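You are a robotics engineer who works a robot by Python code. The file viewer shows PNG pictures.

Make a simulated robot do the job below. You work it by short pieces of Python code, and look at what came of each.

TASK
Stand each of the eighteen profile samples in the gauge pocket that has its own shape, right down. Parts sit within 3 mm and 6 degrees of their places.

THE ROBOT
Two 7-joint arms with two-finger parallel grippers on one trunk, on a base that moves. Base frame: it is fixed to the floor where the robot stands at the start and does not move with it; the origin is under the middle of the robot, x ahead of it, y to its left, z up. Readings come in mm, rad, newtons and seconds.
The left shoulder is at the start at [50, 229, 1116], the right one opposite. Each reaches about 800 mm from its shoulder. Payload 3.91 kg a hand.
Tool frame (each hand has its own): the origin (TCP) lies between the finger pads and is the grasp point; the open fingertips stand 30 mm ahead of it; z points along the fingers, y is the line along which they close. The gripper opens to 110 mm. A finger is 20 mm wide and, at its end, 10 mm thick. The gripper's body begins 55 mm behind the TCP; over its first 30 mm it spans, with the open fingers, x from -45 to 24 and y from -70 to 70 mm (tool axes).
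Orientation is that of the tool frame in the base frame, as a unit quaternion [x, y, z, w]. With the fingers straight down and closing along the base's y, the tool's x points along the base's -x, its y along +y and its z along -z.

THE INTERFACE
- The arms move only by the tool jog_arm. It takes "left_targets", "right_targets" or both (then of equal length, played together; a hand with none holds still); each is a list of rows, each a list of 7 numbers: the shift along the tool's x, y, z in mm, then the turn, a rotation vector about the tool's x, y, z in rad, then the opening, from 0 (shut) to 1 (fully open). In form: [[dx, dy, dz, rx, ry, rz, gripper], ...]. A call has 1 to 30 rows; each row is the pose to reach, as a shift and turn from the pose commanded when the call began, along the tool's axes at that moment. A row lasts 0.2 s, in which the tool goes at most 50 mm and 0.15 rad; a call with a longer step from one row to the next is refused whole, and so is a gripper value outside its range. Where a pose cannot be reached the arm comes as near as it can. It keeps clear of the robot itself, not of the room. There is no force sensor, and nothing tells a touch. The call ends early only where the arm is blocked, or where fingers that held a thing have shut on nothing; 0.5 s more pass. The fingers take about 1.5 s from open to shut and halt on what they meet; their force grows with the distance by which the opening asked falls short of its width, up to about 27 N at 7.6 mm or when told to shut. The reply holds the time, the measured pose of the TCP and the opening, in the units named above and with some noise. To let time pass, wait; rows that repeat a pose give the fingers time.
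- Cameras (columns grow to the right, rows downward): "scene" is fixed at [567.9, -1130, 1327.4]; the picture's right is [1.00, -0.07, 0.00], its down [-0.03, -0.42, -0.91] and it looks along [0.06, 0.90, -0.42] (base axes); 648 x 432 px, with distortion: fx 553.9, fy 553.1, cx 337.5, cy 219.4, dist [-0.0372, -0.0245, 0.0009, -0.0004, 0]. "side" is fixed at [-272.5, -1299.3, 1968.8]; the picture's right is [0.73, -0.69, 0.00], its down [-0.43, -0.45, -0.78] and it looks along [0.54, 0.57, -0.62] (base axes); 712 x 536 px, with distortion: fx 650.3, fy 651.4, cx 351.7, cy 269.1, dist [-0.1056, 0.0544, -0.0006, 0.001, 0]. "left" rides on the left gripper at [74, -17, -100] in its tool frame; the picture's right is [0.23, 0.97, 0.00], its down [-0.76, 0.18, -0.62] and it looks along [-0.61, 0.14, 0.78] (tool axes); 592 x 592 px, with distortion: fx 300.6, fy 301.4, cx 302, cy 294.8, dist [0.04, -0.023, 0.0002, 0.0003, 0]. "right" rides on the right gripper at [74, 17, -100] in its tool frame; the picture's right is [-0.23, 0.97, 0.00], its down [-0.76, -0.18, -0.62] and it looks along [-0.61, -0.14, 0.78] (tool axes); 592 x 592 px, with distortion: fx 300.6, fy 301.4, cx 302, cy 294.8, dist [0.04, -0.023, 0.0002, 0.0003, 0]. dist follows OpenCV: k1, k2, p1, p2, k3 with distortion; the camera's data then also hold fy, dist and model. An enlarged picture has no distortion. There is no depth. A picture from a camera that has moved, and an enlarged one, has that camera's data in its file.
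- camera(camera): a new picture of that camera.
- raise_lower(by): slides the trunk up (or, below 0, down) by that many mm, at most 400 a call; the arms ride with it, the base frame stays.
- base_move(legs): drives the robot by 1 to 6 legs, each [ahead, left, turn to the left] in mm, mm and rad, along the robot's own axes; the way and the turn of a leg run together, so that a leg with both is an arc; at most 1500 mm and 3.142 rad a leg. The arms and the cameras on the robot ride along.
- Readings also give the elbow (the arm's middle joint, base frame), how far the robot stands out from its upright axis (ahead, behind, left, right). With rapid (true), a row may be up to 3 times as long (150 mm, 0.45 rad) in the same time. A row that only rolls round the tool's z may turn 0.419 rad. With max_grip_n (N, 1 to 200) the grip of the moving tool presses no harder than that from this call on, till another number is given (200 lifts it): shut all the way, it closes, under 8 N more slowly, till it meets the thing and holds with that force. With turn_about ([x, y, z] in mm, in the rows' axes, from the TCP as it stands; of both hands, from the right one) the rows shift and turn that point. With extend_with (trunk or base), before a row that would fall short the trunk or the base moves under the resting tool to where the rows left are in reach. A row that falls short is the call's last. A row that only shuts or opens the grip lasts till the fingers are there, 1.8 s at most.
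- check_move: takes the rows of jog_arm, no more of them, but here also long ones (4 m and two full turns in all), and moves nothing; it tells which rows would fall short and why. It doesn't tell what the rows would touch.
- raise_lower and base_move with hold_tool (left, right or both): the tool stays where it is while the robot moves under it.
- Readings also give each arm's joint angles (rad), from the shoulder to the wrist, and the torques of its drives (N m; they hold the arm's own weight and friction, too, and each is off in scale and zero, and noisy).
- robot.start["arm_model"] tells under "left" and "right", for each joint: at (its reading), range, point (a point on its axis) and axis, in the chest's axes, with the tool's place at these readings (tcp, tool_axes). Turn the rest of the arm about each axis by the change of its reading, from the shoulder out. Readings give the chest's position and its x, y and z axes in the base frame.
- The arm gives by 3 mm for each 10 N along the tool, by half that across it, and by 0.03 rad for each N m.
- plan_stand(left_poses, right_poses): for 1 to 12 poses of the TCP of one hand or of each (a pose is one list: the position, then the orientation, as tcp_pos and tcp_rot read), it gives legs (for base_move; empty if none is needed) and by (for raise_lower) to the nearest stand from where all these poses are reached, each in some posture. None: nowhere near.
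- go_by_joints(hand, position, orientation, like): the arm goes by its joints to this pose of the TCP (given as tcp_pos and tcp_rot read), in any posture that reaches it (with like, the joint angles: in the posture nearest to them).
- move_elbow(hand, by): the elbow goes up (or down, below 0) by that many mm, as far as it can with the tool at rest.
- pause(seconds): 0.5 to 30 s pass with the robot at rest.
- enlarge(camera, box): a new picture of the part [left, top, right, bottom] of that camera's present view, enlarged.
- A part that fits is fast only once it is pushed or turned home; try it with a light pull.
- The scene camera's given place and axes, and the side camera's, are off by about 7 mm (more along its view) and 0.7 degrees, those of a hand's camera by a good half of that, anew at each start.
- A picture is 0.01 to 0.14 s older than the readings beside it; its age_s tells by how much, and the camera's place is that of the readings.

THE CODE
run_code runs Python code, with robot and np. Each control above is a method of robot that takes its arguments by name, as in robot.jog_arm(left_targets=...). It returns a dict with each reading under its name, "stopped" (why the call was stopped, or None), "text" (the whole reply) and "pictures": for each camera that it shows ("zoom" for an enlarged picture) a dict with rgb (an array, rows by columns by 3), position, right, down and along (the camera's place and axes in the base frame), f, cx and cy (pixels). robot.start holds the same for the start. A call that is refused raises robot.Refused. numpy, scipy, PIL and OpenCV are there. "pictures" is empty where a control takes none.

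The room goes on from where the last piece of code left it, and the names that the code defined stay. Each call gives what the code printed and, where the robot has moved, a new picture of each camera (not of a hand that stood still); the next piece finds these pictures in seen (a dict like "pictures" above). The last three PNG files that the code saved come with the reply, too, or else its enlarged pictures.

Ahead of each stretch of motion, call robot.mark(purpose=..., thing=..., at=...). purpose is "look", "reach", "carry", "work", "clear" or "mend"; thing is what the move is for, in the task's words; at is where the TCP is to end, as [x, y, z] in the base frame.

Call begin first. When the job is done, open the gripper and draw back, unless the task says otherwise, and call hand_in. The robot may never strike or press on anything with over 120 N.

Request:
begin()

```text
The code runs in /workdir/runs/start0.
t: 0.0
left_tcp_pos: [415.7, -8.7, 1145.5]
left_tcp_rot: [-0.001, 1.0, 0.0, 0.0]
left_finger_gap: 110.0
left_joint angles: [2.084, 0.192, -1.536, 1.422, -1.086, 1.765, -1.852]
left_joint torques: [12.45, 2.13, 5.0, -2.01, 0.02, -0.07, 0.0]
left_elbow: [319.6, 267.9, 1268.5]
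right_tcp_pos: [283.7, -414.3, 1101.9]
right_tcp_rot: [-0.001, 1.0, 0.0, 0.001]
right_finger_gap: 110.0
right_joint angles: [0.654, 1.698, -0.084, 2.073, -1.175, 2.011, -2.597]
right_joint torques: [5.07, 6.14, 4.44, -1.87, -0.06, 0.0, 0.04]
right_elbow: [43.5, -537.5, 1158.9]
trunk travel left (down, up): [-336.0, 167.0]
robot x, y, heading: [-1.0, -4.0, 0.002]
stands out: [462.0, 295.0, 326.0, 601.0]
chest position: [-0.0, 0.5, 1116.3]
chest axes: [[1.0, 0.0, 0.0], [0.0, 1.0, 0.0], [0.0, 0.0, 1.0]]
at 0 s; pictures: scene, right, left, side
```

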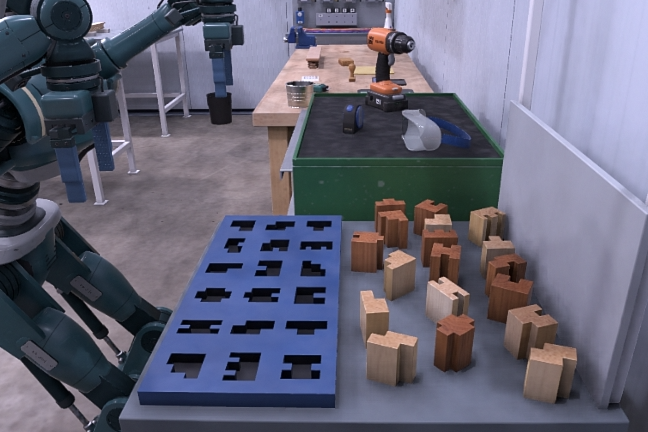

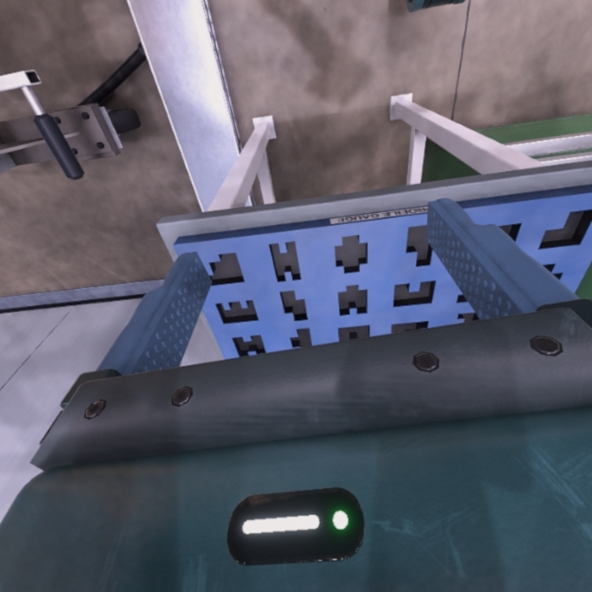

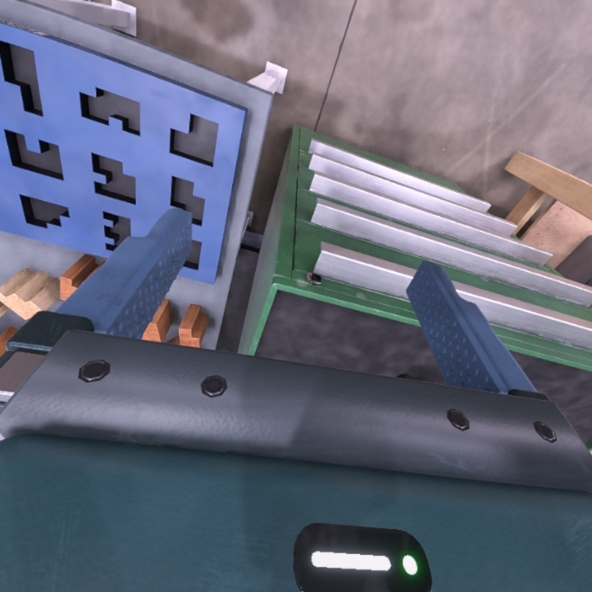

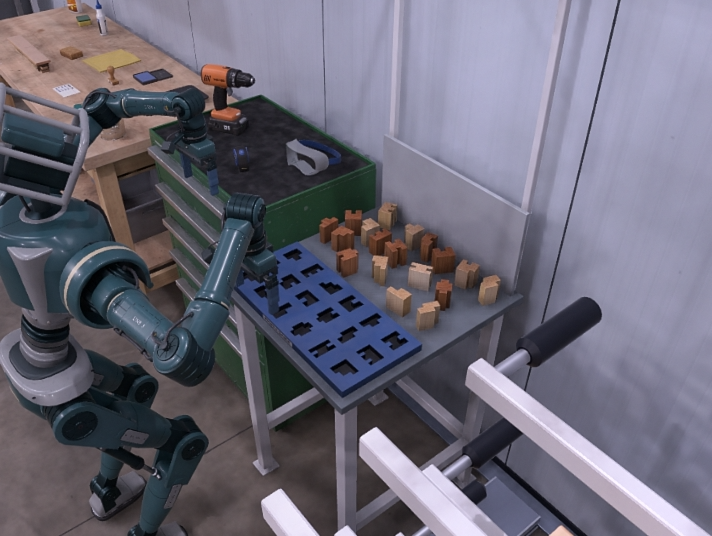

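```python
import cv2, json, time
from PIL import Image
print(robot.start.keys())
print(robot.start['text'])
print(json.dumps(robot.start['arm_model'],default=str)[:4000])
for k,p in robot.start['pictures'].items():
    print(k,{a:(b if a!='rgb' else b.shape) for a,b in p.items()})
r=robot.enlarge(camera='scene',box=[340,180,600,420])
print(r['text']); 
for k,p in r['pictures'].items():
    print(k,{a:(b if a!='rgb' else b.shape) for a,b in p.items()})
r2=robot.enlarge(camera='scene',box=[120,190,360,420])
r3=robot.enlarge(camera='side',box=[300,180,520,350])
```

```text
dict_keys(['stopped', 'text', 't', 'left_tcp_pos', 'left_tcp_rot', 'left_finger_gap', 'left_joint angles', 'left_joint torques', 'left_elbow', 'right_tcp_pos', 'right_tcp_rot', 'right_finger_gap', 'right_joint angles', 'right_joint torques', 'right_elbow', 'trunk travel left (down, up)', 'robot x, y, heading', 'stands out', 'chest position', 'chest axes', 'pictures', 'arm_model'])
t: 0.0
left_tcp_pos: [415.7, -8.7, 1145.5]
left_tcp_rot: [-0.001, 1.0, 0.0, 0.0]
left_finger_gap: 110.0
left_joint angles: [2.084, 0.192, -1.536, 1.422, -1.086, 1.765, -1.852]
left_joint torques: [12.45, 2.13, 5.0, -2.01, 0.02, -0.07, 0.0]
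left_elbow: [319.6, 267.9, 1268.5]
right_tcp_pos: [283.7, -414.3, 1101.9]
right_tcp_rot: [-0.001, 1.0, 0.0, 0.001]
right_finger_gap: 110.0
right_joint angles: [0.654, 1.698, -0.084, 2.073, -1.175, 2.011, -2.597]
right_joint torques: [5.07, 6.14, 4.44, -1.87, -0.06, 0.0, 0.04]
right_elbow: [43.5, -537.5, 1158.9]
trunk travel left (down, up): [-336.0, 167.0]
robot x, y, heading: [-1.0, -4.0, 0.002]
stands out: [462.0, 295.0, 326.0, 601.0]
chest position: [-0.0, 0.5, 1116.3]
chest axes: [[1.0, 0.0, 0.0], [0.0, 1.0, 0.0], [0.0, 0.0, 1.0]]
{"left": {"at": [2.08357, 0.19181, -1.53589, 1.42279, -1.08542, 1.76453, -1.85145], "range": [[-1.15192, 2.96706], [-0.40143, 2.56563], [-2.56563, 2.56563], [0.03491, 2.51327], [-2.86234, 2.86234], [-2.00713, 2.00713], [-3.00197, 3.00197]], "point": [[50.0, 164.6, 0.0], [50.0, 229.0, 0.0], [129.6, 246.7, 44.8], [318.2, 268.5, 151.8], [360.9, 184.7, 179.5], [416.7, -7.5, 219.0], [416.7, -7.6, 164.0]], "axis": [[0.0, -1.0, 0.0], [-0.4905, 0.0, 0.8714], [-0.8554, -0.1906, -0.4815], [0.496, -0.0343, -0.8676], [-0.2734, 0.9422, -0.1935], [0.9604, 0.2787, 0.0003], [-0.0006, 0.0009, 1.0]], "slides": [false, false, false, false, false, false, false], "tcp": [416.8, -7.7, 29.0], "tool_axes": [[-1.0, -0.0018, -0.0006], [-0.0018, 1.0, -0.0009], [0.0006, -0.0009, -1.0]]}, "right": {"at": [0.65415, 1.6989, -0.0836, 2.07328, -1.17426, 2.00992, -2.59775], "range": [[-1.15192, 2.96706], [-0.40143, 2.56563], [-2.56563, 2.56563], [0.03491, 2.51327], [-2.86234, 2.86234], [-2.00713, 2.00713], [-3.00197, 3.00197]], "point": [[50.0, -164.6, 0.0], [50.0, -229.0, 0.0], [42.8, -321.2, 9.4], [42.7, -536.7, 42.3], [123.8, -509.2, 90.0], [281.9, -413.7, 176.7], [281.8, -413.7, 121.7]], "axis": [[0.0, -1.0, 0.0], [-0.7936, 0.0, -0.6084], [-0.0778, -0.9918, 0.1014], [-0.5351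, 0.1273, 0.8351], [0.7747, 0.4683, 0.425], [-0.5175, 0.8557, 0.0003], [-0.0004, 0.0002, -1.0]], "slides": [false, false, false, false, false, false, false], "tcp": [281.8, -413.6, -13.3], "tool_axes": [[-1.0, 0.0, 0.0004], [0.0, 1.0, 0.0002], [-0.0004, 0.0002, -1.0]]}}
scene {'position': array([  567.9, -1130. ,  1327.4]), 'right': array([ 0.9976, -0.0689,  0.    ]), 'down': array([-0.0291, -0.421 , -0.9066]), 'along': array([ 0.0625,  0.9045, -0.422 ]), 'f': 553.9, 'cx': 337.5, 'cy': 219.4, 'fy': 553.1, 'dist': array([-0.0372, -0.0245,  0.0009, -0.0004,  0.    ]), 'model': 'radial', 'age_s': 0.101, 'rgb': (432, 648, 3)}
right {'position': array([ 209.2, -397.4, 1203.2]), 'right': array([0.2266, 0.974 , 0.0011]), 'down': array([ 0.7619, -0.178 ,  0.6228]), 'along': array([ 0.6068, -0.1403, -0.7824]), 'f': 300.6, 'cx': 302.0, 'cy': 294.8, 'fy': 301.4, 'dist': array([ 0.04  , -0.023 ,  0.0002,  0.0003,  0.    ]), 'model': 'radial', 'age_s': 0.025, 'rgb': (592, 592, 3)}
left {'position': array([ 343.9,  -24.1, 1244.4]), 'right': array([-0.2286,  0.9735, -0.0016]), 'down': array([0.7607, 0.1796, 0.6237]), 'along': array([ 0.6075,  0.1414, -0.7816]), 'f': 300.6, 'cx': 302.0, 'cy': 294.8, 'fy': 301.4, 'dist': array([ 0.04  , -0.023 ,  0.0002,  0.0003,  0.    ]), 'model': 'radial', 'age_s': 0.039, 'rgb': (592, 592, 3)}
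side {'position': array([ -272.5, -1299.3,  1968.8]), 'right': array([ 0.7279, -0.6857,  0.    ]), 'down': array([-0.4278, -0.4541, -0.7815]), 'along': array([ 0.5359,  0.5689, -0.6239]), 'f': 650.3, 'cx': 351.7, 'cy': 269.1, 'fy': 651.4, 'dist': array([-0.1056,  0.0544, -0.0006,  0.001 ,  0.    ]), 'model': 'radial', 'age_s': 0.087, 'rgb': (536, 712, 3)}
1.79 times; it has an f, cx and cy of its own
zoom {'position': array([  567.9, -1130. ,  1327.4]), 'right': array([ 0.9976, -0.0689,  0.    ]), 'down': array([-0.0291, -0.421 , -0.9066]), 'along': array([ 0.0625,  0.9045, -0.422 ]), 'f': 990.2, 'cx': 83.0, 'cy': 71.4, 'age_s': 0.101, 'rgb': (436, 648, 3)}
at 0 s; pictures: 002_zoom.png, 003_zoom.png, 004_zoom.png
```

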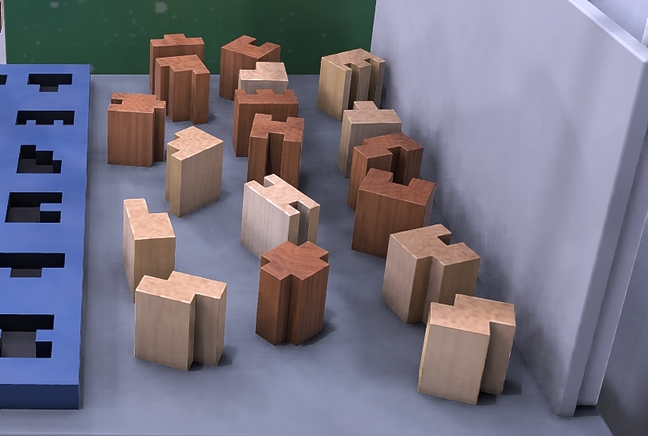

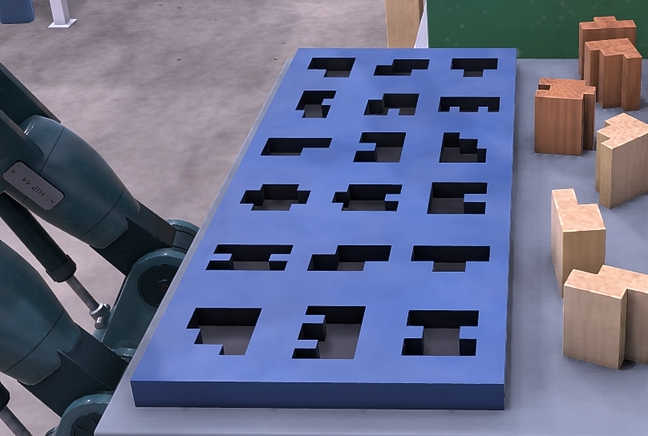

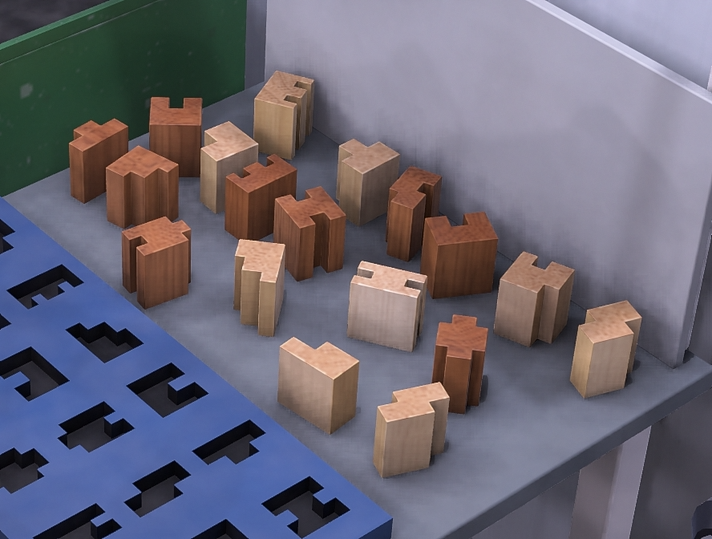

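```python
import os,pickle
print(os.getcwd())
def camof(p):
    R=np.array([p['right'],p['down'],p['along']],float)
    U,_,Vt=np.linalg.svd(R); R=U@Vt
    return dict(C=np.array(p['position'],float),R=R,f=p['f'],cx=p['cx'],cy=p['cy'])
SZ={'scene':(648,432),'side':(712,536),'left':(592,592),'right':(592,592)}
def zoom(cam,box):
    r=robot.enlarge(camera=cam,box=[int(b) for b in box]); return r['pictures']['zoom']
t0=time.time()
for cam,box in [('scene',[300,300,408,372]),('scene',[408,300,516,372]),('side',[300,300,419,389]),('right',[200,200,299,299])]:
    p=zoom(cam,box); print({a:(b if a!='rgb' else b.shape) for a,b in p.items()},time.time()-t0)
```

```text
/workdir/runs/start0
{'position': array([  567.9, -1130. ,  1327.4]), 'right': array([ 0.9976, -0.0689,  0.    ]), 'down': array([-0.0291, -0.421 , -0.9066]), 'along': array([ 0.0625,  0.9045, -0.422 ]), 'f': 3313.1, 'cx': 224.5, 'cy': -482.0, 'age_s': 0.101, 'rgb': (436, 648, 3)} 0.5479016304016113
{'position': array([  567.9, -1130. ,  1327.4]), 'right': array([ 0.9976, -0.0689,  0.    ]), 'down': array([-0.0291, -0.421 , -0.9066]), 'along': array([ 0.0625,  0.9045, -0.422 ]), 'f': 3284.4, 'cx': -418.8, 'cy': -477.7, 'age_s': 0.101, 'rgb': (436, 648, 3)} 1.0616977214813232
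{'position': array([ -272.5, -1299.3,  1968.8]), 'right': array([ 0.7279, -0.6857,  0.    ]), 'down': array([-0.4278, -0.4541, -0.7815]), 'along': array([ 0.5359,  0.5689, -0.6239]), 'f': 3871.7, 'cx': 309.5, 'cy': -180.6, 'age_s': 0.087, 'rgb': (539, 712, 3)} 1.607163906097412
{'position': array([ 209.2, -397.4, 1203.2]), 'right': array([0.2266, 0.974 , 0.0011]), 'down': array([ 0.7619, -0.178 ,  0.6228]), 'along': array([ 0.6068, -0.1403, -0.7824]), 'f': 1805.2, 'cx': 610.0, 'cy': 566.2, 'age_s': 0.025, 'rgb': (592, 592, 3)} 2.12768292427063
at 0 s; pictures: 006_zoom.png, 007_zoom.png, 008_zoom.png
```

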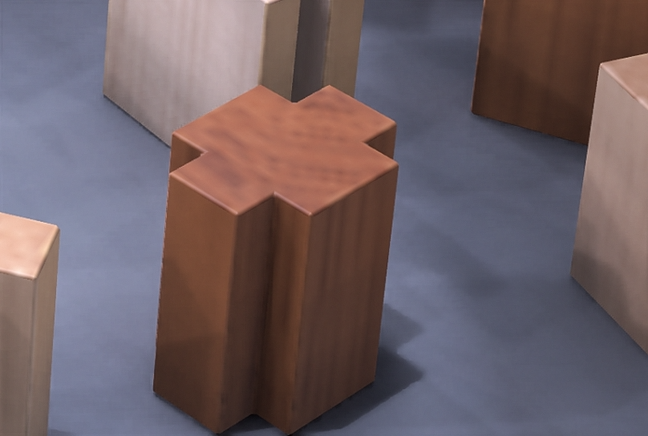

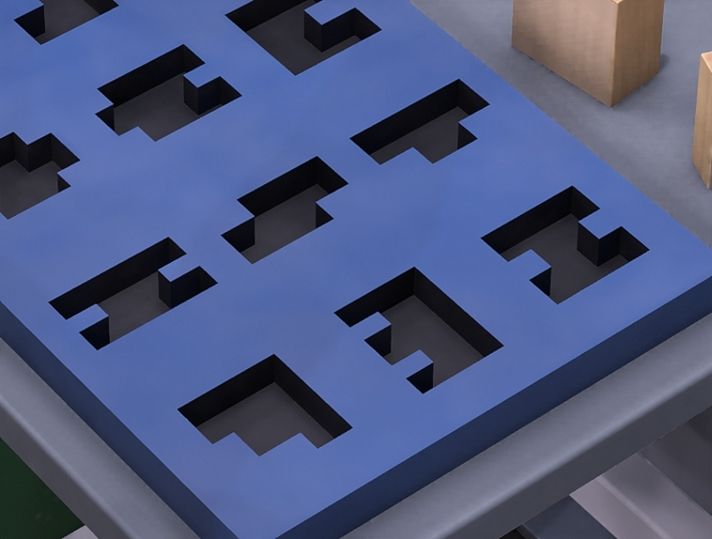

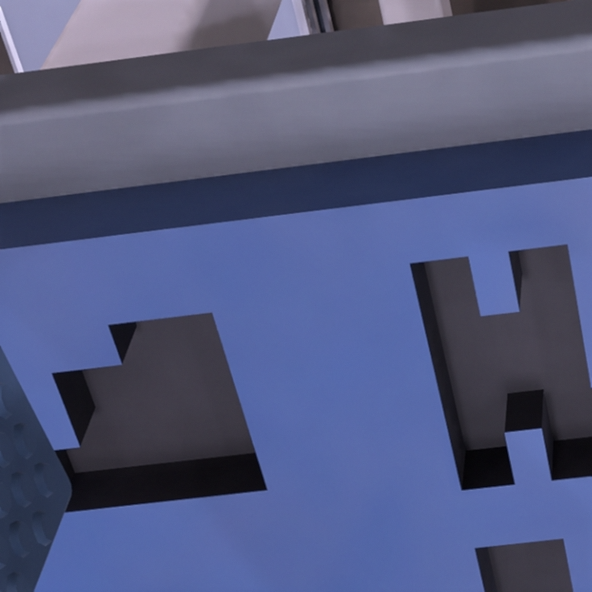

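```python
def mosaic(cam,box,mag=6,ov=0.12):
    W,H=SZ[cam]; w=int(np.ceil(W/mag)); h=int(np.ceil(H/mag))
    nx=max(1,int(np.ceil((box[2]-box[0]-w)/(w*(1-ov))))+1); ny=max(1,int(np.ceil((box[3]-box[1]-h)/(h*(1-ov))))+1)
    tiles=[]
    for y in np.linspace(box[1],max(box[1],box[3]-h),ny):
        for x in np.linspace(box[0],max(box[0],box[2]-w),nx):
            x=int(min(round(x),W-w));y=int(min(round(y),H-h))
            tiles.append(zoom(cam,[x,y,x+w,y+h]))
    f=float(np.median([t['f'] for t in tiles]))
    lo=np.min([[(0-t['cx'])/t['f'],(0-t['cy'])/t['f']] for t in tiles],0)
    hi=np.max([[(t['rgb'].shape[1]-t['cx'])/t['f'],(t['rgb'].shape[0]-t['cy'])/t['f']] for t in tiles],0)
    cx,cy=-lo*f; Wm,Hm=np.ceil((hi-lo)*f).astype(int)
    acc=np.zeros((Hm,Wm,3),np.float32); ws=np.zeros((Hm,Wm),np.float32)
    for t in tiles:
        s=f/t['f']; M=np.array([[s,0,cx-s*t['cx']],[0,s,cy-s*t['cy']]])
        hh,ww=t['rgb'].shape[:2]
        wt=np.minimum(np.minimum(np.arange(hh),np.arange(hh)[::-1])[:,None],np.minimum(np.arange(ww),np.arange(ww)[::-1])[None,:]).astype(np.float32)
        wt=np.clip(wt-1,0,25)
        a=cv2.warpAffine(t['rgb'].astype(np.float32),M,(int(Wm),int(Hm)),flags=cv2.INTER_CUBIC,borderMode=cv2.BORDER_REPLICATE)
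        b=cv2.warpAffine(wt,M,(int(Wm),int(Hm)))
        acc+=a*b[...,None]; ws+=b
    img=np.clip(acc/np.maximum(ws,1e-6)[...,None],0,255).astype(np.uint8)
    c=camof(tiles[0]); c.update(f=f,cx=cx,cy=cy,img=img,name=cam)
    c['Cs']=np.array([t['position'] for t in tiles])
    return c
def save(img,name,scale=1):
    if scale!=1: img=cv2.resize(img,None,fx=scale,fy=scale,interpolation=cv2.INTER_AREA if scale<1 else cv2.INTER_CUBIC)
    Image.fromarray(img).save(name)
t0=time.time()
M0={}
M0['scene']=mosaic('scene',[115,185,600,432]); print(time.time()-t0)
M0['side']=mosaic('side',[225,190,530,420]); print(time.time()-t0)
for k in M0: print(k,M0[k]['img'].shape); save(M0[k]['img'],f'm0_{k}.png',0.6)
```

```text
15.36821961402893
23.085369348526
scene (1499, 2928, 3)
side (1378, 1830, 3)
at 0 s; pictures: m0_scene.png, m0_side.png
```

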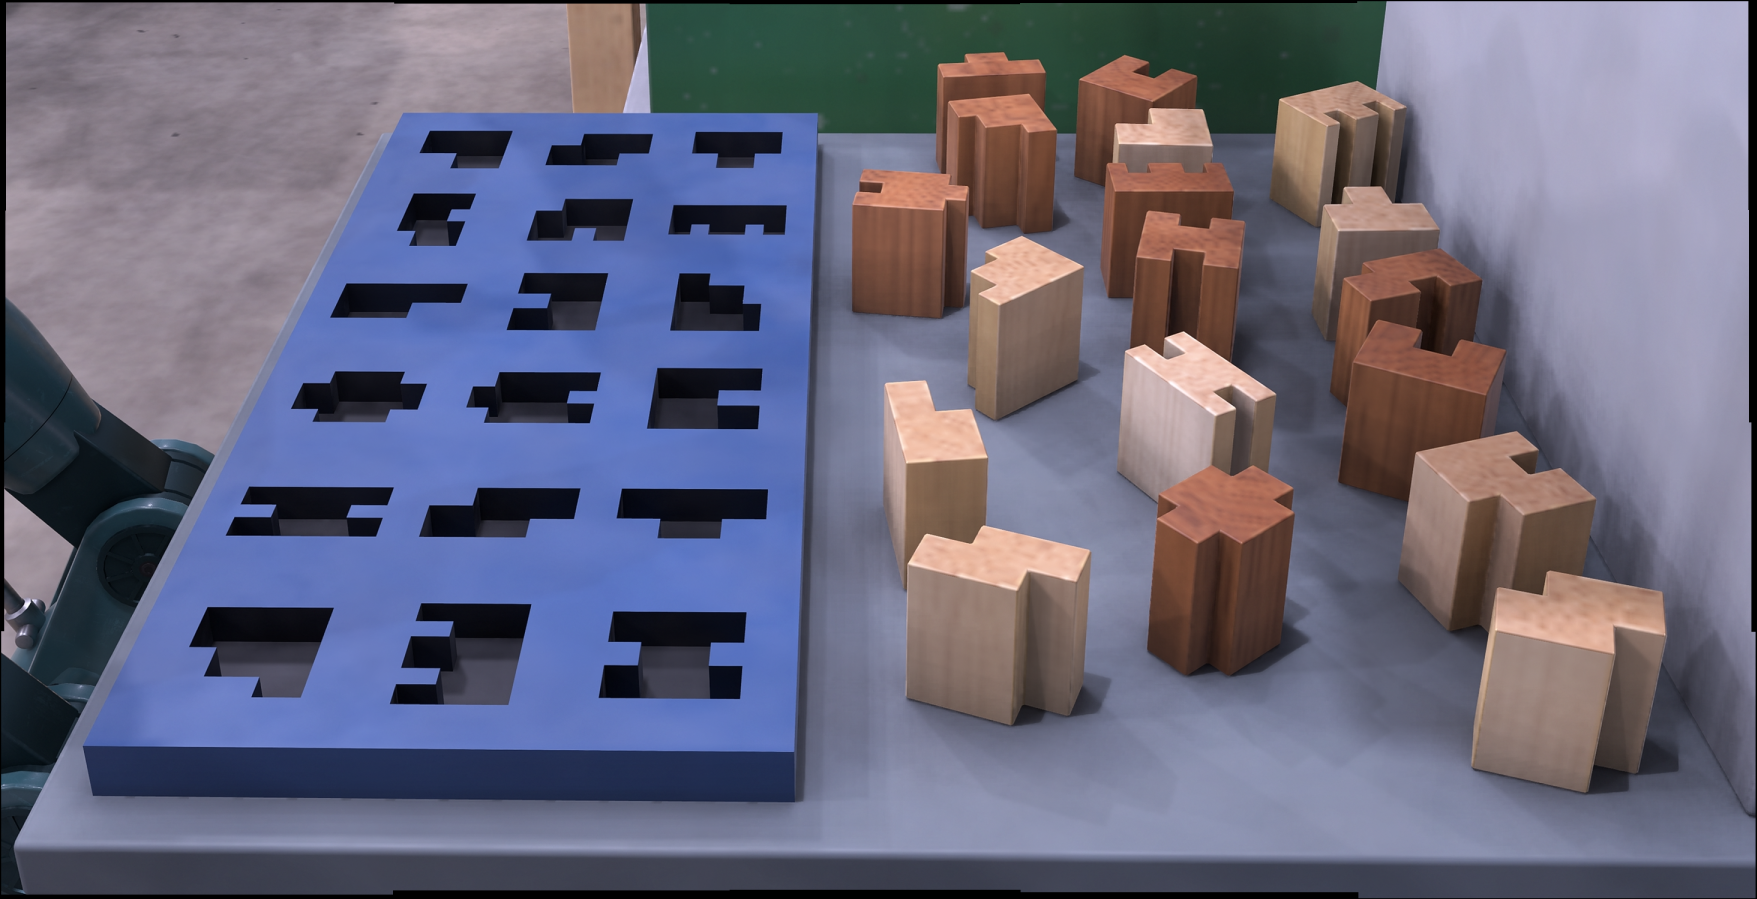

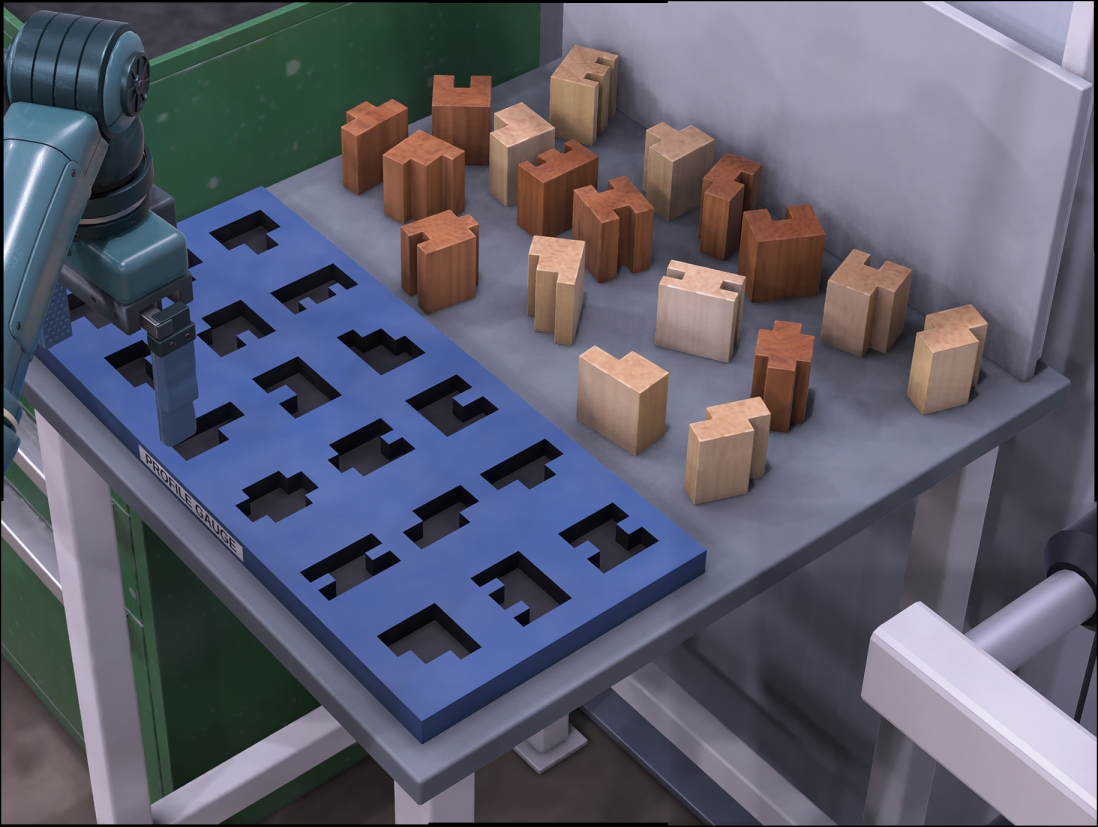

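```python
t0=time.time()
M0['right']=mosaic('right',[150,160,592,365],mag=4); print(time.time()-t0)
M0['left']=mosaic('left',[0,10,290,350],mag=4); print(time.time()-t0)
for k in ['right','left']: print(k,M0[k]['img'].shape, M0[k]['Cs'].std(0)); save(M0[k]['img'],f'm0_{k}.png',0.8)
pickle.dump(M0,open('M0.pkl','wb'))
for i in range(4):
    r=robot.camera(camera='right'); print(r['text'], {a:b for a,b in r['pictures']['right'].items() if a in('position','right','along')})
```

```text
5.001207590103149
10.985548734664917
right (822, 1760, 3) [2.84217094e-14 5.68434189e-14 0.00000000e+00]
left (1381, 1184, 3) [5.68434189e-14 3.55271368e-15 2.27373675e-13]
taken {'position': array([ 209.2, -397.4, 1203.2]), 'right': array([0.2266, 0.974 , 0.0011]), 'along': array([ 0.6068, -0.1403, -0.7824])}
taken {'position': array([ 209.2, -397.4, 1203.2]), 'right': array([0.2266, 0.974 , 0.0011]), 'along': array([ 0.6068, -0.1403, -0.7824])}
taken {'position': array([ 209.2, -397.4, 1203.2]), 'right': array([0.2266, 0.974 , 0.0011]), 'along': array([ 0.6068, -0.1403, -0.7824])}
taken {'position': array([ 209.2, -397.4, 1203.2]), 'right': array([0.2266, 0.974 , 0.0011]), 'along': array([ 0.6068, -0.1403, -0.7824])}
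at 0 s; pictures: m0_right.png, m0_left.png
```

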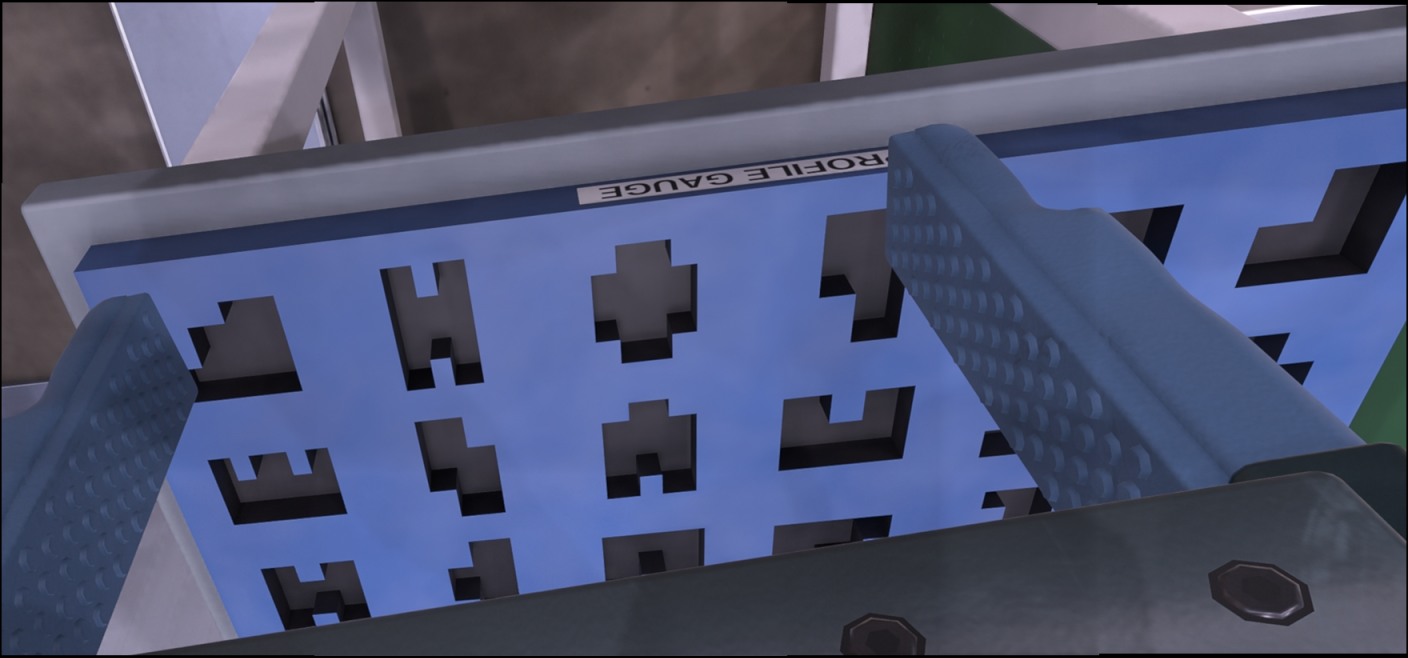

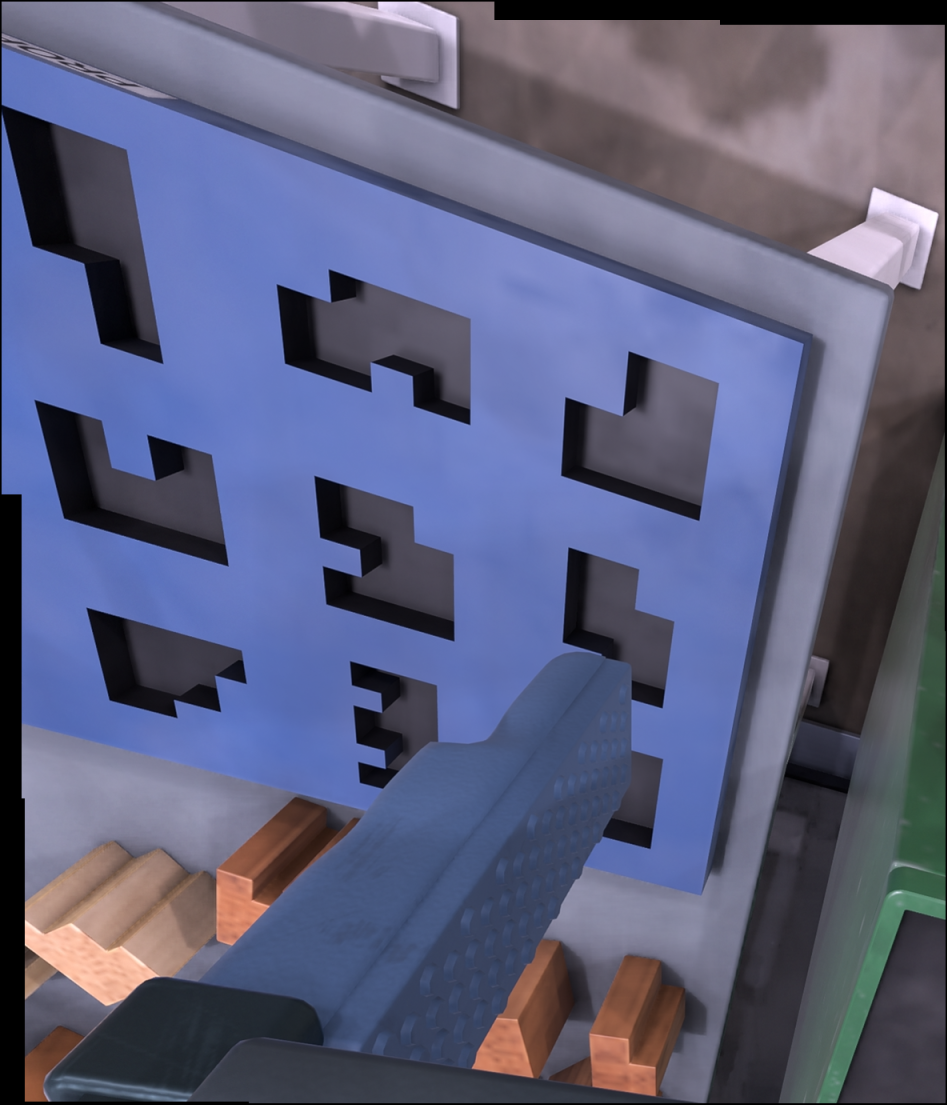

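```python
from scipy.spatial.transform import Rotation as Rot
from scipy.optimize import least_squares
from scipy.ndimage import map_coordinates
np.set_printoptions(suppress=True,precision=3,linewidth=160)
def proj(c,P):
    q=(np.asarray(P,float)-c['C'])@c['R'].T
    return np.stack([c['f']*q[...,0]/q[...,2]+c['cx'],c['f']*q[...,1]/q[...,2]+c['cy']],-1)
def ray(c,uv):
    uv=np.asarray(uv,float)
    d=np.stack([(uv[...,0]-c['cx'])/c['f'],(uv[...,1]-c['cy'])/c['f'],np.ones(uv.shape[:-1])],-1)@c['R']
    return d/np.linalg.norm(d,axis=-1,keepdims=True)
def onz(c,uv,z):
    d=ray(c,uv); t=(z-c['C'][2])/d[...,2]
    return c['C']+d*t[...,None]
def tri(obs):
    A=np.zeros((3,3));b=np.zeros(3)
    for c,uv in obs:
        d=ray(c,uv);Pm=np.eye(3)-np.outer(d,d);A+=Pm;b+=Pm@c['C']
    X=np.linalg.solve(A,b)
    return X,[round(float(np.linalg.norm(np.cross(X-c['C'],ray(c,uv)))),1) for c,uv in obs]
S,D,HR,HL=M0['scene'],M0['side'],M0['right'],M0['left']
a=lambda *v:np.array(v,float)
print(tri([(S,a(83,745)/.6),(D,a(421,722)/.6),(HR,a(75,272)/.8)]))
print(tri([(S,a(795,752)/.6),(D,a(706,551)/.6)]))
print(tri([(S,a(818,114)/.6),(D,a(262,187)/.6),(HL,a(703,894)/.8)]))
print(tri([(S,a(403,113)/.6),(HL,a(805,344)/.8)]))
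print(tri([(S,a(512,131)/.6),(HL,a(700,520)/.8),(HR,a(1367,272)/.8)]))
print(tri([(HL,a(700,520)/.8),(HR,a(1367,272)/.8)]))
print('bottom',tri([(S,a(93,795)/.6),(D,a(423,743)/.6),(HR,a(91,246)/.8)]))
print('bottom',tri([(S,a(795,801)/.6),(D,a(705,571)/.6)]))
print('part top',tri([(S,a(1017,589)/.6),(D,a(752,427)/.6)]),tri([(S,a(1013,724)/.6),(D,a(748,492)/.6)]))
```

```text
(array([ 360.425, -598.224,  862.004]), [4.0, 5.3, 3.2])
(array([ 601.761, -616.494,  859.977]), [3.6, 3.6])
(array([650.409, -93.843, 858.748]), [6.7, 4.4, 3.8])
(array([408.49 , -74.139, 851.437]), [0.7, 0.7])
(array([ 474.156, -103.253,  857.59 ]), [5.9, 2.5, 6.4])
(array([ 471.407, -103.186,  867.173]), [0.9, 0.9])
bottom (array([ 360.834, -598.673,  840.919]), [4.3, 6.0, 3.8])
bottom (array([ 601.88 , -617.547,  840.502]), [4.4, 4.4])
part top (array([ 681.614, -583.094,  898.558]), [4.8, 4.8]) (array([ 681.899, -585.662,  839.95 ]), [3.9, 3.9])
at 0 s; pictures: none, as the robot has not moved
```

```python
PK0={
'00':[(207,607),(333,608),(301,697),(252,697),(260,677),(204,676),(217,647),(189,647)],
'01':[(421,603),(531,604),(508,705),(390,703),(396,683),(437,684),(441,668),(401,667),(411,636),(450,636),(455,621),(416,620)],
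'02':[(613,612),(746,613),(744,642),(710,642),(709,666),(742,667),(740,699),(599,698),(604,665),(637,666),(641,642),(608,641)],
'10':[(249,487),(393,488),(387,505),(352,505),(347,518),(382,518),(376,536),(226,535),(234,517),(271,517),(277,504),(241,504)],
'11':[(478,488),(580,489),(574,519),(530,519),(526,537),(419,536),(429,505),(474,505)],
'12':[(622,489),(767,490),(766,520),(721,520),(720,538),(658,538),(660,519),(617,519)],
'20':[(335,371),(404,372),(400,383),(427,383),(417,409),(391,409),(386,422),(313,421),(318,408),(291,408),(303,383),(330,383)],
'21':[(499,372),(600,373),(597,391),(570,391),(568,404),(594,404),(591,423),(486,422),(490,407),(466,407),(472,386),(495,386)],
'22':[(657,368),(762,369),(761,390),(719,390),(718,405),(760,406),(759,429),(647,428)],
'30':[(346,283),(467,284),(462,302),(412,302),(407,318),(330,317)],
'31':[(523,273),(608,273),(597,330),(507,329),(513,308),(548,308),(552,294),(517,293)],
'32':[(679,273),(710,274),(709,285),(744,286),(743,303),(761,304),(760,330),(671,330)],
'40':[(413,193),(475,194),(470,209),(451,209),(447,221),(465,221),(457,245),(409,245),(415,231),(397,231)],
'41':[(567,199),(633,199),(626,240),(593,240),(595,228),(575,228),(573,240),(527,240),(535,210),(564,210)],
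'42':[(673,205),(786,205),(785,234),(763,234),(763,225),(747,225),(746,234),(706,234),(707,225),(692,225),(691,234),(669,234)],
'50':[(428,131),(512,131),(501,168),(451,167),(456,153),(420,153)],
'51':[(585,134),(653,134),(650,153),(619,153),(617,165),(546,164),(551,145),(583,145)],
'52':[(695,132),(782,132),(781,153),(755,153),(754,167),(716,167),(717,153),(692,153)],
'G':[(403,113),(818,114),(795,752),(83,745)]}
def R2(t): return np.array([[np.cos(t),-np.sin(t)],[np.sin(t),np.cos(t)]])
# homography from the scene picture to the gauge frame
Hg=cv2.getPerspectiveTransform(np.float32(PK0['G']),np.float32([(0,525),(242,525),(242,0),(0,0)]))
E0={}
for k,v in PK0.items():
    q=cv2.perspectiveTransform(np.float32(v)[None],Hg)[0].astype(float); n=len(q)
    E0[k]=np.array([(q[i,1-i%2]+q[(i+1)%n,1-i%2])/2 for i in range(n)])  # even edges: v const, odd: u const
def verts(e):
    n=len(e); return np.array([(e[i-1],e[i]) if i%2==0 else (e[i],e[i-1]) for i in range(n)])
def g2w(g,q,dz=0):
    q=np.asarray(q,float); w=q@R2(g[3]).T+g[:2]
    return np.concatenate([w,np.full(w.shape[:-1]+(1,),g[2]+dz)],-1)
g0=np.array([360.4,-598.2,860,-0.085])
def pnp(c,P,uv):
    def res(x):
        return (proj(adj(c,x),P)-uv).ravel()
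    s=least_squares(res,np.zeros(6),x_scale=[1,1,1,.001,.001,.001]); print(c['name'],s.x,np.abs(s.fun).max()); return s.x
def adj(c,x):
    d=dict(c); d['C']=c['C']+x[:3]; d['R']=c['R']@Rot.from_rotvec(x[3:6]).as_matrix().T
    if len(x)>6: d['f']=c['f']*(1+x[6])
    return d
V={k:verts(e) for k,e in E0.items()}
def mk(l,s): return g2w(g0,[V[k][i] for k,i,_ in l]),np.array([u for _,_,u in l],float)/s
X0={}
X0['scene']=pnp(S,*mk([(k,i,u) for k in PK0 for i,u in enumerate(PK0[k])],.6))
X0['side']=pnp(D,*mk([('G',3,(421,722)),('G',2,(706,551)),('G',1,(262,187)),('00',1,(434,603)),('01',1,(519,551)),('02',1,(614,503)),('22',1,(457,375)),('31',1,(299,357)),('52',1,(261,210)),('40',0,(104,358)),('10',0,(301,573))],.6))
X0['right']=pnp(HR,*mk([('G',3,(75,272)),('00',0,(273,296)),('00',1,(302,390)),('01',1,(347,513)),('10',1,(484,381)),('31',1,(902,458)),('50',1,(1367,272)),('50',2,(1235,287)),('21',1,(696,490))],.8))
X0['left']=pnp(HL,*mk([('G',0,(805,344)),('G',1,(703,894)),('50',1,(700,520)),('50',0,(719,384)),('40',1,(470,425)),('30',1,(163,363)),('30',0,(127,150)),('31',1,(228,566)),('41',1,(454,641))],.8))
```

```text
scene [ 7.38  -6.08   1.13   0.007  0.007  0.006] 2.409432855776231
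side [-6.995 -6.537 -1.484 -0.002 -0.004  0.003] 1.9257469201000958
right [ 2.356 -2.528 -9.02  -0.002 -0.005  0.008] 2.096204115207513
left [-3.222 -7.177 -8.979  0.01  -0.004  0.008] 4.041174741666396
at 0 s; pictures: none, as the robot has not moved
```

```python
def samp(img,pts):
    p=np.asarray(pts,np.float32); sh=p.shape[:-1]; p=p.reshape(-1,sh[-1],2)
    o=cv2.remap(img,p[...,0],p[...,1],cv2.INTER_LINEAR,borderMode=cv2.BORDER_CONSTANT,borderValue=0)
    return o.reshape(sh+o.shape[2:])
def fimg(c):
    if 'F' not in c: c['F']=cv2.GaussianBlur(c['img'].astype(np.float32),(0,0),0.7)
    return c['F']
def edge_pts(F,p0,p1,w=5,step=4,margin=4,mode='col',thr=6):
    """returns points on the edge near segment p0-p1, strength, colours on left(-n)/right(+n)"""
    L=np.linalg.norm(p1-p0)
    if L<2*margin+1 or L>6000: return np.zeros((0,2)),np.zeros(0),np.zeros((0,3)),np.zeros((0,3))
    t=(p1-p0)/L; n=np.array([-t[1],t[0]])
    s=np.linspace(margin,L-margin,max(2,int((L-2*margin)/step)+1))
    d=np.arange(-w-3,w+3.01,0.5)
    base=p0+s[:,None]*t
    pr=sum(samp(F,base[:,None,:]+o*t+d[None,:,None]*n) for o in(-1.5,-.5,.5,1.5))/4
    g=np.gradient(pr,0.5,axis=1)
    gm=np.abs(g[...,2]) if mode=='blue' else np.linalg.norm(g,axis=-1)
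    i=np.argmax(gm[:,6:-6],1)+6; ar=np.arange(len(s))
    idx=i[:,None]+np.arange(-4,5); gg=np.take_along_axis(gm,idx,1); pk=gm[ar,i]
    ww=np.clip(gg-0.4*pk[:,None],0,None)+1e-9
    dd=(ww*d[idx]).sum(1)/ww.sum(1)
    ok=(pk>thr)&(i>6)&(i<len(d)-7)&(pr.sum(-1).min(1)>0.5)
    return (base+dd[:,None]*n)[ok],pk[ok],pr[ar,i-6][ok],pr[ar,i+6][ok]
def isblue(c): return (c[:,2]>115)&(c[:,2]>1.45*c[:,0])&(c[:,2]>1.3*c[:,1])
def gauge_obs(c,g,E,w=5,step=5):
    F=fimg(c); out=[]
    for k,e in E.items():
        P=g2w(g,verts(e)); n=len(e)
        dep=(P-c['C'])@c['R'][2]
        uv=proj(c,P)
        for i in range(n):
            if min(dep[i],dep[(i+1)%n])<30: continue
            p,s,cl,cr=edge_pts(F,uv[i],uv[(i+1)%n],w=w,step=step*(3 if k=='G' else 1),mode='blue',thr=12)
            if len(p)==0: continue
            ok=(isblue(cl)&(cr[:,2]<110)) if k!='G' else (isblue(cr)&(cl[:,2]<110))
            if ok.sum()>=2: out.append((k,i,p[ok]))
    return out
def linres(c,A,B,p):
    # pixel distance of points p from the picture of lines A-B (all arrays, same length)
    nrm=np.cross((A-c['C'])@c['R'].T,(B-c['C'])@c['R'].T)
    x=np.stack([p[:,0]-c['cx'],p[:,1]-c['cy'],np.full(len(p),c['f'])],-1)
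    return (nrm*x).sum(-1)/np.linalg.norm(nrm[:,:2],axis=-1)
KEYS=list(E0); OFF=dict(zip(KEYS,np.cumsum([0]+[len(E0[k]) for k in KEYS])))
NE=sum(len(E0[k]) for k in KEYS)
IU=np.concatenate([[OFF[k]+((i-1)%len(E0[k]) if i%2==0 else i) for i in range(len(E0[k]))] for k in KEYS])
IV=np.concatenate([[OFF[k]+(i if i%2==0 else i-1) for i in range(len(E0[k]))] for k in KEYS])
def packobs(o):
    ia=np.concatenate([[OFF[k]+i]*len(p) for k,i,p in o]); ib=np.concatenate([[OFF[k]+(i+1)%len(E0[k])]*len(p) for k,i,p in o])
    return ia,ib,np.concatenate([p for _,_,p in o])
names=['scene','side','right','left']
for n in names: fimg(M0[n])
g=g0.copy(); ev=np.concatenate([E0[k] for k in KEYS]); X={n:np.r_[X0[n],0,0] for n in names}
def unE(ev): return {k:ev[OFF[k]:OFF[k]+len(E0[k])] for k in KEYS}
for it,w in enumerate([6,3]):
    ob={n:packobs(gauge_obs(adj(M0[n],X[n]),g,unE(ev),w=w,step=7)) for n in names}
    ev_=ev.copy()
    def res(x,sep=False):
        g=x[:4]; ev=x[4:4+NE]; P=g2w(g,np.stack([ev[IU],ev[IV]],-1)); r=[];pr=[(ev-ev_)*0.01]
        for j,n in enumerate(names):
            xc=x[4+NE+8*j:][:8]; ia,ib,p=ob[n]
            r.append((linres(adj(M0[n],xc),P[ia],P[ib],p)-xc[7]*np.where(ia>=OFF['G'],-1,1))/0.4)
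            s=1 if j<2 else .55
            pr.append(xc/np.array([5*s]*3+[.008*s]*3+[0.003,1]))
        if sep: return r
        r=np.concatenate(r); r=r/np.sqrt(1+(r/2)**2)**0.5
        return np.concatenate([r]+pr)
    x0=np.concatenate([g,ev]+[X[n] for n in names])
    s=least_squares(res,x0,x_scale='jac',max_nfev=25)
    g=s.x[:4];ev=s.x[4:4+NE]
    for j,n in enumerate(names):
        X[n]=s.x[4+NE+8*j:][:8]; r=res(s.x,True)[j]*.4; print(n,len(r),np.median(np.abs(r)),r.std(),X[n][:3],X[n][3:7]*1000,X[n][7])
    print(g)
E=unE(ev)
for k in KEYS:
    v=verts(E[k]); print(k,(v.max(0)+v.min(0))/2,v.max(0)-v.min(0))
```

```text
scene 1634 0.05548417071452082 0.09142192991543054 [-0.288  0.805  6.74 ] [ 9.214  7.906 -0.357  0.367] 0.2327078951054878
side 942 0.05409210059462331 0.3698499256928011 [-3.863  2.208  0.973] [ 1.07   0.163 -1.709  0.465] 0.22669294884763336
right 925 0.04796766070617886 0.1111493516170903 [ 1.234 -0.508  0.008] [ 1.057 -4.399  5.983  0.806] 0.3759733555810563
left 817 0.0501912583924955 0.08418046278163396 [ 0.067 -0.459 -2.24 ] [-2.692  1.346 -1.779 -0.418] 0.34222576260951953
[ 356.595 -596.684  871.33    -0.091]
scene 1639 0.06200384486436214 0.09587517402573792 [-0.288  0.766  6.701] [ 9.231  7.893 -0.373  0.249] 0.23364405914865183
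side 955 0.06049540419673738 0.09917078247187883 [-3.878  2.32   0.794] [ 1.05   0.079 -1.737  0.228] 0.22776459068737276
right 938 0.04697843120977313 0.10461954196778889 [ 1.156 -0.54   0.05 ] [ 1.088 -4.415  6.003  0.957] 0.3699107374158437
left 852 0.04653756018365271 0.07881654316064897 [ 0.122 -0.434 -2.205] [-2.613  1.493 -1.754 -0.587] 0.3481905664739237
[ 357.021 -597.886  871.284   -0.091]
00 [43.954 52.816] [47.202 49.204]
01 [119.841  52.835] [41.195 55.152]
02 [195.712  52.833] [49.211 47.188]
10 [ 43.952 137.705] [59.18 33.23]
11 [119.821 137.702] [59.151 33.246]
12 [195.704 137.702] [59.186 33.24 ]
20 [ 43.954 222.599] [55.176 41.228]
21 [119.815 222.583] [55.178 41.225]
22 [195.709 222.59 ] [47.207 49.224]
30 [ 43.969 307.461] [59.173 33.226]
31 [119.842 307.467] [41.171 55.192]
32 [195.695 307.463] [41.191 55.185]
40 [ 43.976 392.37 ] [33.235 59.256]
41 [119.865 392.369] [49.197 47.246]
42 [195.74  392.368] [59.17  33.283]
50 [ 44.003 477.28 ] [47.192 49.248]
51 [119.889 477.263] [55.201 41.231]
52 [195.764 477.236] [49.179 47.215]
G [119.885 265.05 ] [239.48  523.103]
at 0 s; pictures: none, as the robot has not moved
```

```python
CS,CD=adj(S,X['scene']),adj(D,X['side'])
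print(tri([(CS,a(1017,589)/.6),(CD,a(752,427)/.6)]),tri([(CS,a(1013,724)/.6),(CD,a(748,492)/.6)]),tri([(CS,a(795,801)/.6),(CD,a(705,571)/.6)]))
def rect(c,z,x0,x1,y0,y1,s=3,frame=None):
    xs=np.arange(x0,x1,1/s); ys=np.arange(y1,y0,-1/s); XX,YY=np.meshgrid(xs,ys)
    P=np.stack([XX,YY,np.full_like(XX,z)],-1)
    uv=proj(c,P).astype(np.float32)
    return cv2.remap(c['img'],uv[...,0],uv[...,1],cv2.INTER_CUBIC)
zt=g[2]+39.5
i1=rect(CS,zt,610,890,-650,-70,2.4); i2=rect(CD,zt,610,890,-650,-70,2.4)
save(np.hstack([i1,i2]),'tops.png')
im=np.full((1100,520,3),255,np.uint8)
for k in KEYS:
    v=verts(E[k]); p=np.stack([v[:,0]*2+10,1080-v[:,1]*2],-1)
    cv2.polylines(im,[np.int32(p)],True,(0,0,0),1); cv2.putText(im,k,tuple(np.int32(p.min(0)-(0,5))),0,.6,(255,0,0),1)
    print(k,np.round(v-(v.max(0)+v.min(0))/2,1).tolist())
save(im,'pockets.png')
```

```text
(array([ 675.781, -582.964,  908.509]), [0.8, 0.8]) (array([ 675.692, -585.39 ,  850.404]), [0.1, 0.1]) (array([ 596.29 , -616.345,  850.364]), [0.3, 0.3])
00 [[-23.6, 24.6], [23.6, 24.6], [23.6, -24.6], [6.3, -24.6], [6.3, -14.0], [-13.5, -14.0], [-13.5, 1.8], [-23.6, 1.8]]
01 [[-20.6, 27.6], [20.6, 27.6], [20.6, -27.6], [-20.6, -27.6], [-20.6, -17.1], [-6.6, -17.1], [-6.6, -8.7], [-20.6, -8.7], [-20.6, 8.7], [-6.6, 8.7], [-6.6, 17.1], [-20.6, 17.1]]
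02 [[-24.6, 23.6], [24.6, 23.6], [24.6, 6.3], [12.6, 6.3], [12.6, -6.2], [24.6, -6.2], [24.6, -23.6], [-24.6, -23.6], [-24.6, -6.3], [-12.6, -6.3], [-12.6, 6.3], [-24.6, 6.3]]
10 [[-29.6, 16.6], [29.6, 16.6], [29.6, 4.2], [15.1, 4.2], [15.1, -4.2], [29.6, -4.2], [29.6, -16.6], [-29.6, -16.6], [-29.6, -4.1], [-15.1, -4.1], [-15.1, 4.2], [-29.6, 4.2]]
11 [[-12.2, 16.6], [29.6, 16.6], [29.6, -4.4], [12.2, -4.4], [12.2, -16.6], [-29.6, -16.6], [-29.6, 4.4], [-12.2, 4.4]]
12 [[-29.6, 16.6], [29.6, 16.6], [29.6, -3.8], [12.2, -3.8], [12.2, -16.6], [-12.2, -16.6], [-12.2, -3.8], [-29.6, -3.8]]
20 [[-15.7, 20.6], [15.7, 20.6], [15.7, 10.6], [27.6, 10.6], [27.6, -10.6], [15.7, -10.6], [15.7, -20.6], [-15.7, -20.6], [-15.7, -10.6], [-27.6, -10.6], [-27.6, 10.7], [-15.7, 10.7]]
21 [[-17.9, 20.6], [27.6, 20.6], [27.6, 5.0], [15.7, 5.0], [15.7, -4.9], [27.6, -4.9], [27.6, -20.6], [-17.9, -20.6], [-17.9, -8.7], [-27.6, -8.7], [-27.6, 8.6], [-17.9, 8.6]]
22 [[-23.6, 24.6], [23.6, 24.6], [23.6, 6.1], [5.2, 6.1], [5.2, -6.0], [23.6, -6.0], [23.6, -24.6], [-23.6, -24.6]]
30 [[-29.6, 16.6], [29.6, 16.6], [29.6, -2.2], [6.4, -2.2], [6.4, -16.6], [-29.6, -16.6]]
31 [[-20.6, 27.6], [20.6, 27.6], [20.6, -27.6], [-20.6, -27.6], [-20.6, -7.0], [-4.7, -7.0], [-4.7, 6.9], [-20.6, 6.9]]
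32 [[-20.6, 27.6], [-5.4, 27.6], [-5.4, 15.7], [11.8, 15.7], [11.8, -2.1], [20.6, -2.1], [20.6, -27.6], [-20.6, -27.6]]
40 [[-16.6, 29.6], [16.6, 29.6], [16.6, 11.0], [7.0, 11.0], [7.0, -2.3], [16.6, -2.3], [16.6, -29.6], [-7.0, -29.6], [-7.0, -13.4], [-16.6, -13.4]]
41 [[-11.2, 23.6], [24.6, 23.6], [24.6, -23.6], [9.0, -23.6], [9.0, -9.8], [-1.8, -9.8], [-1.8, -23.6], [-24.6, -23.6], [-24.6, 9.9], [-11.2, 9.9]]
42 [[-29.6, 16.6], [29.6, 16.6], [29.6, -16.6], [18.5, -16.6], [18.5, -5.5], [9.3, -5.5], [9.3, -16.6], [-9.4, -16.6], [-9.4, -5.5], [-18.4, -5.5], [-18.4, -16.6], [-29.6, -16.6]]
50 [[-23.6, 24.6], [23.6, 24.6], [23.6, -24.6], [-3.0, -24.6], [-3.0, -5.4], [-23.6, -5.4]]
51 [[-11.4, 20.6], [27.6, 20.6], [27.6, -5.4], [11.4, -5.4], [11.4, -20.6], [-27.6, -20.6], [-27.6, 5.5], [-11.4, 5.5]]
52 [[-24.6, 23.6], [24.6, 23.6], [24.6, -5.3], [10.2, -5.3], [10.2, -23.6], [-10.2, -23.6], [-10.2, -5.3], [-24.6, -5.3]]
G [[-119.7, 261.6], [119.7, 261.6], [119.7, -261.6], [-119.7, -261.6]]
at 0 s; pictures: tops.png, pockets.png
```

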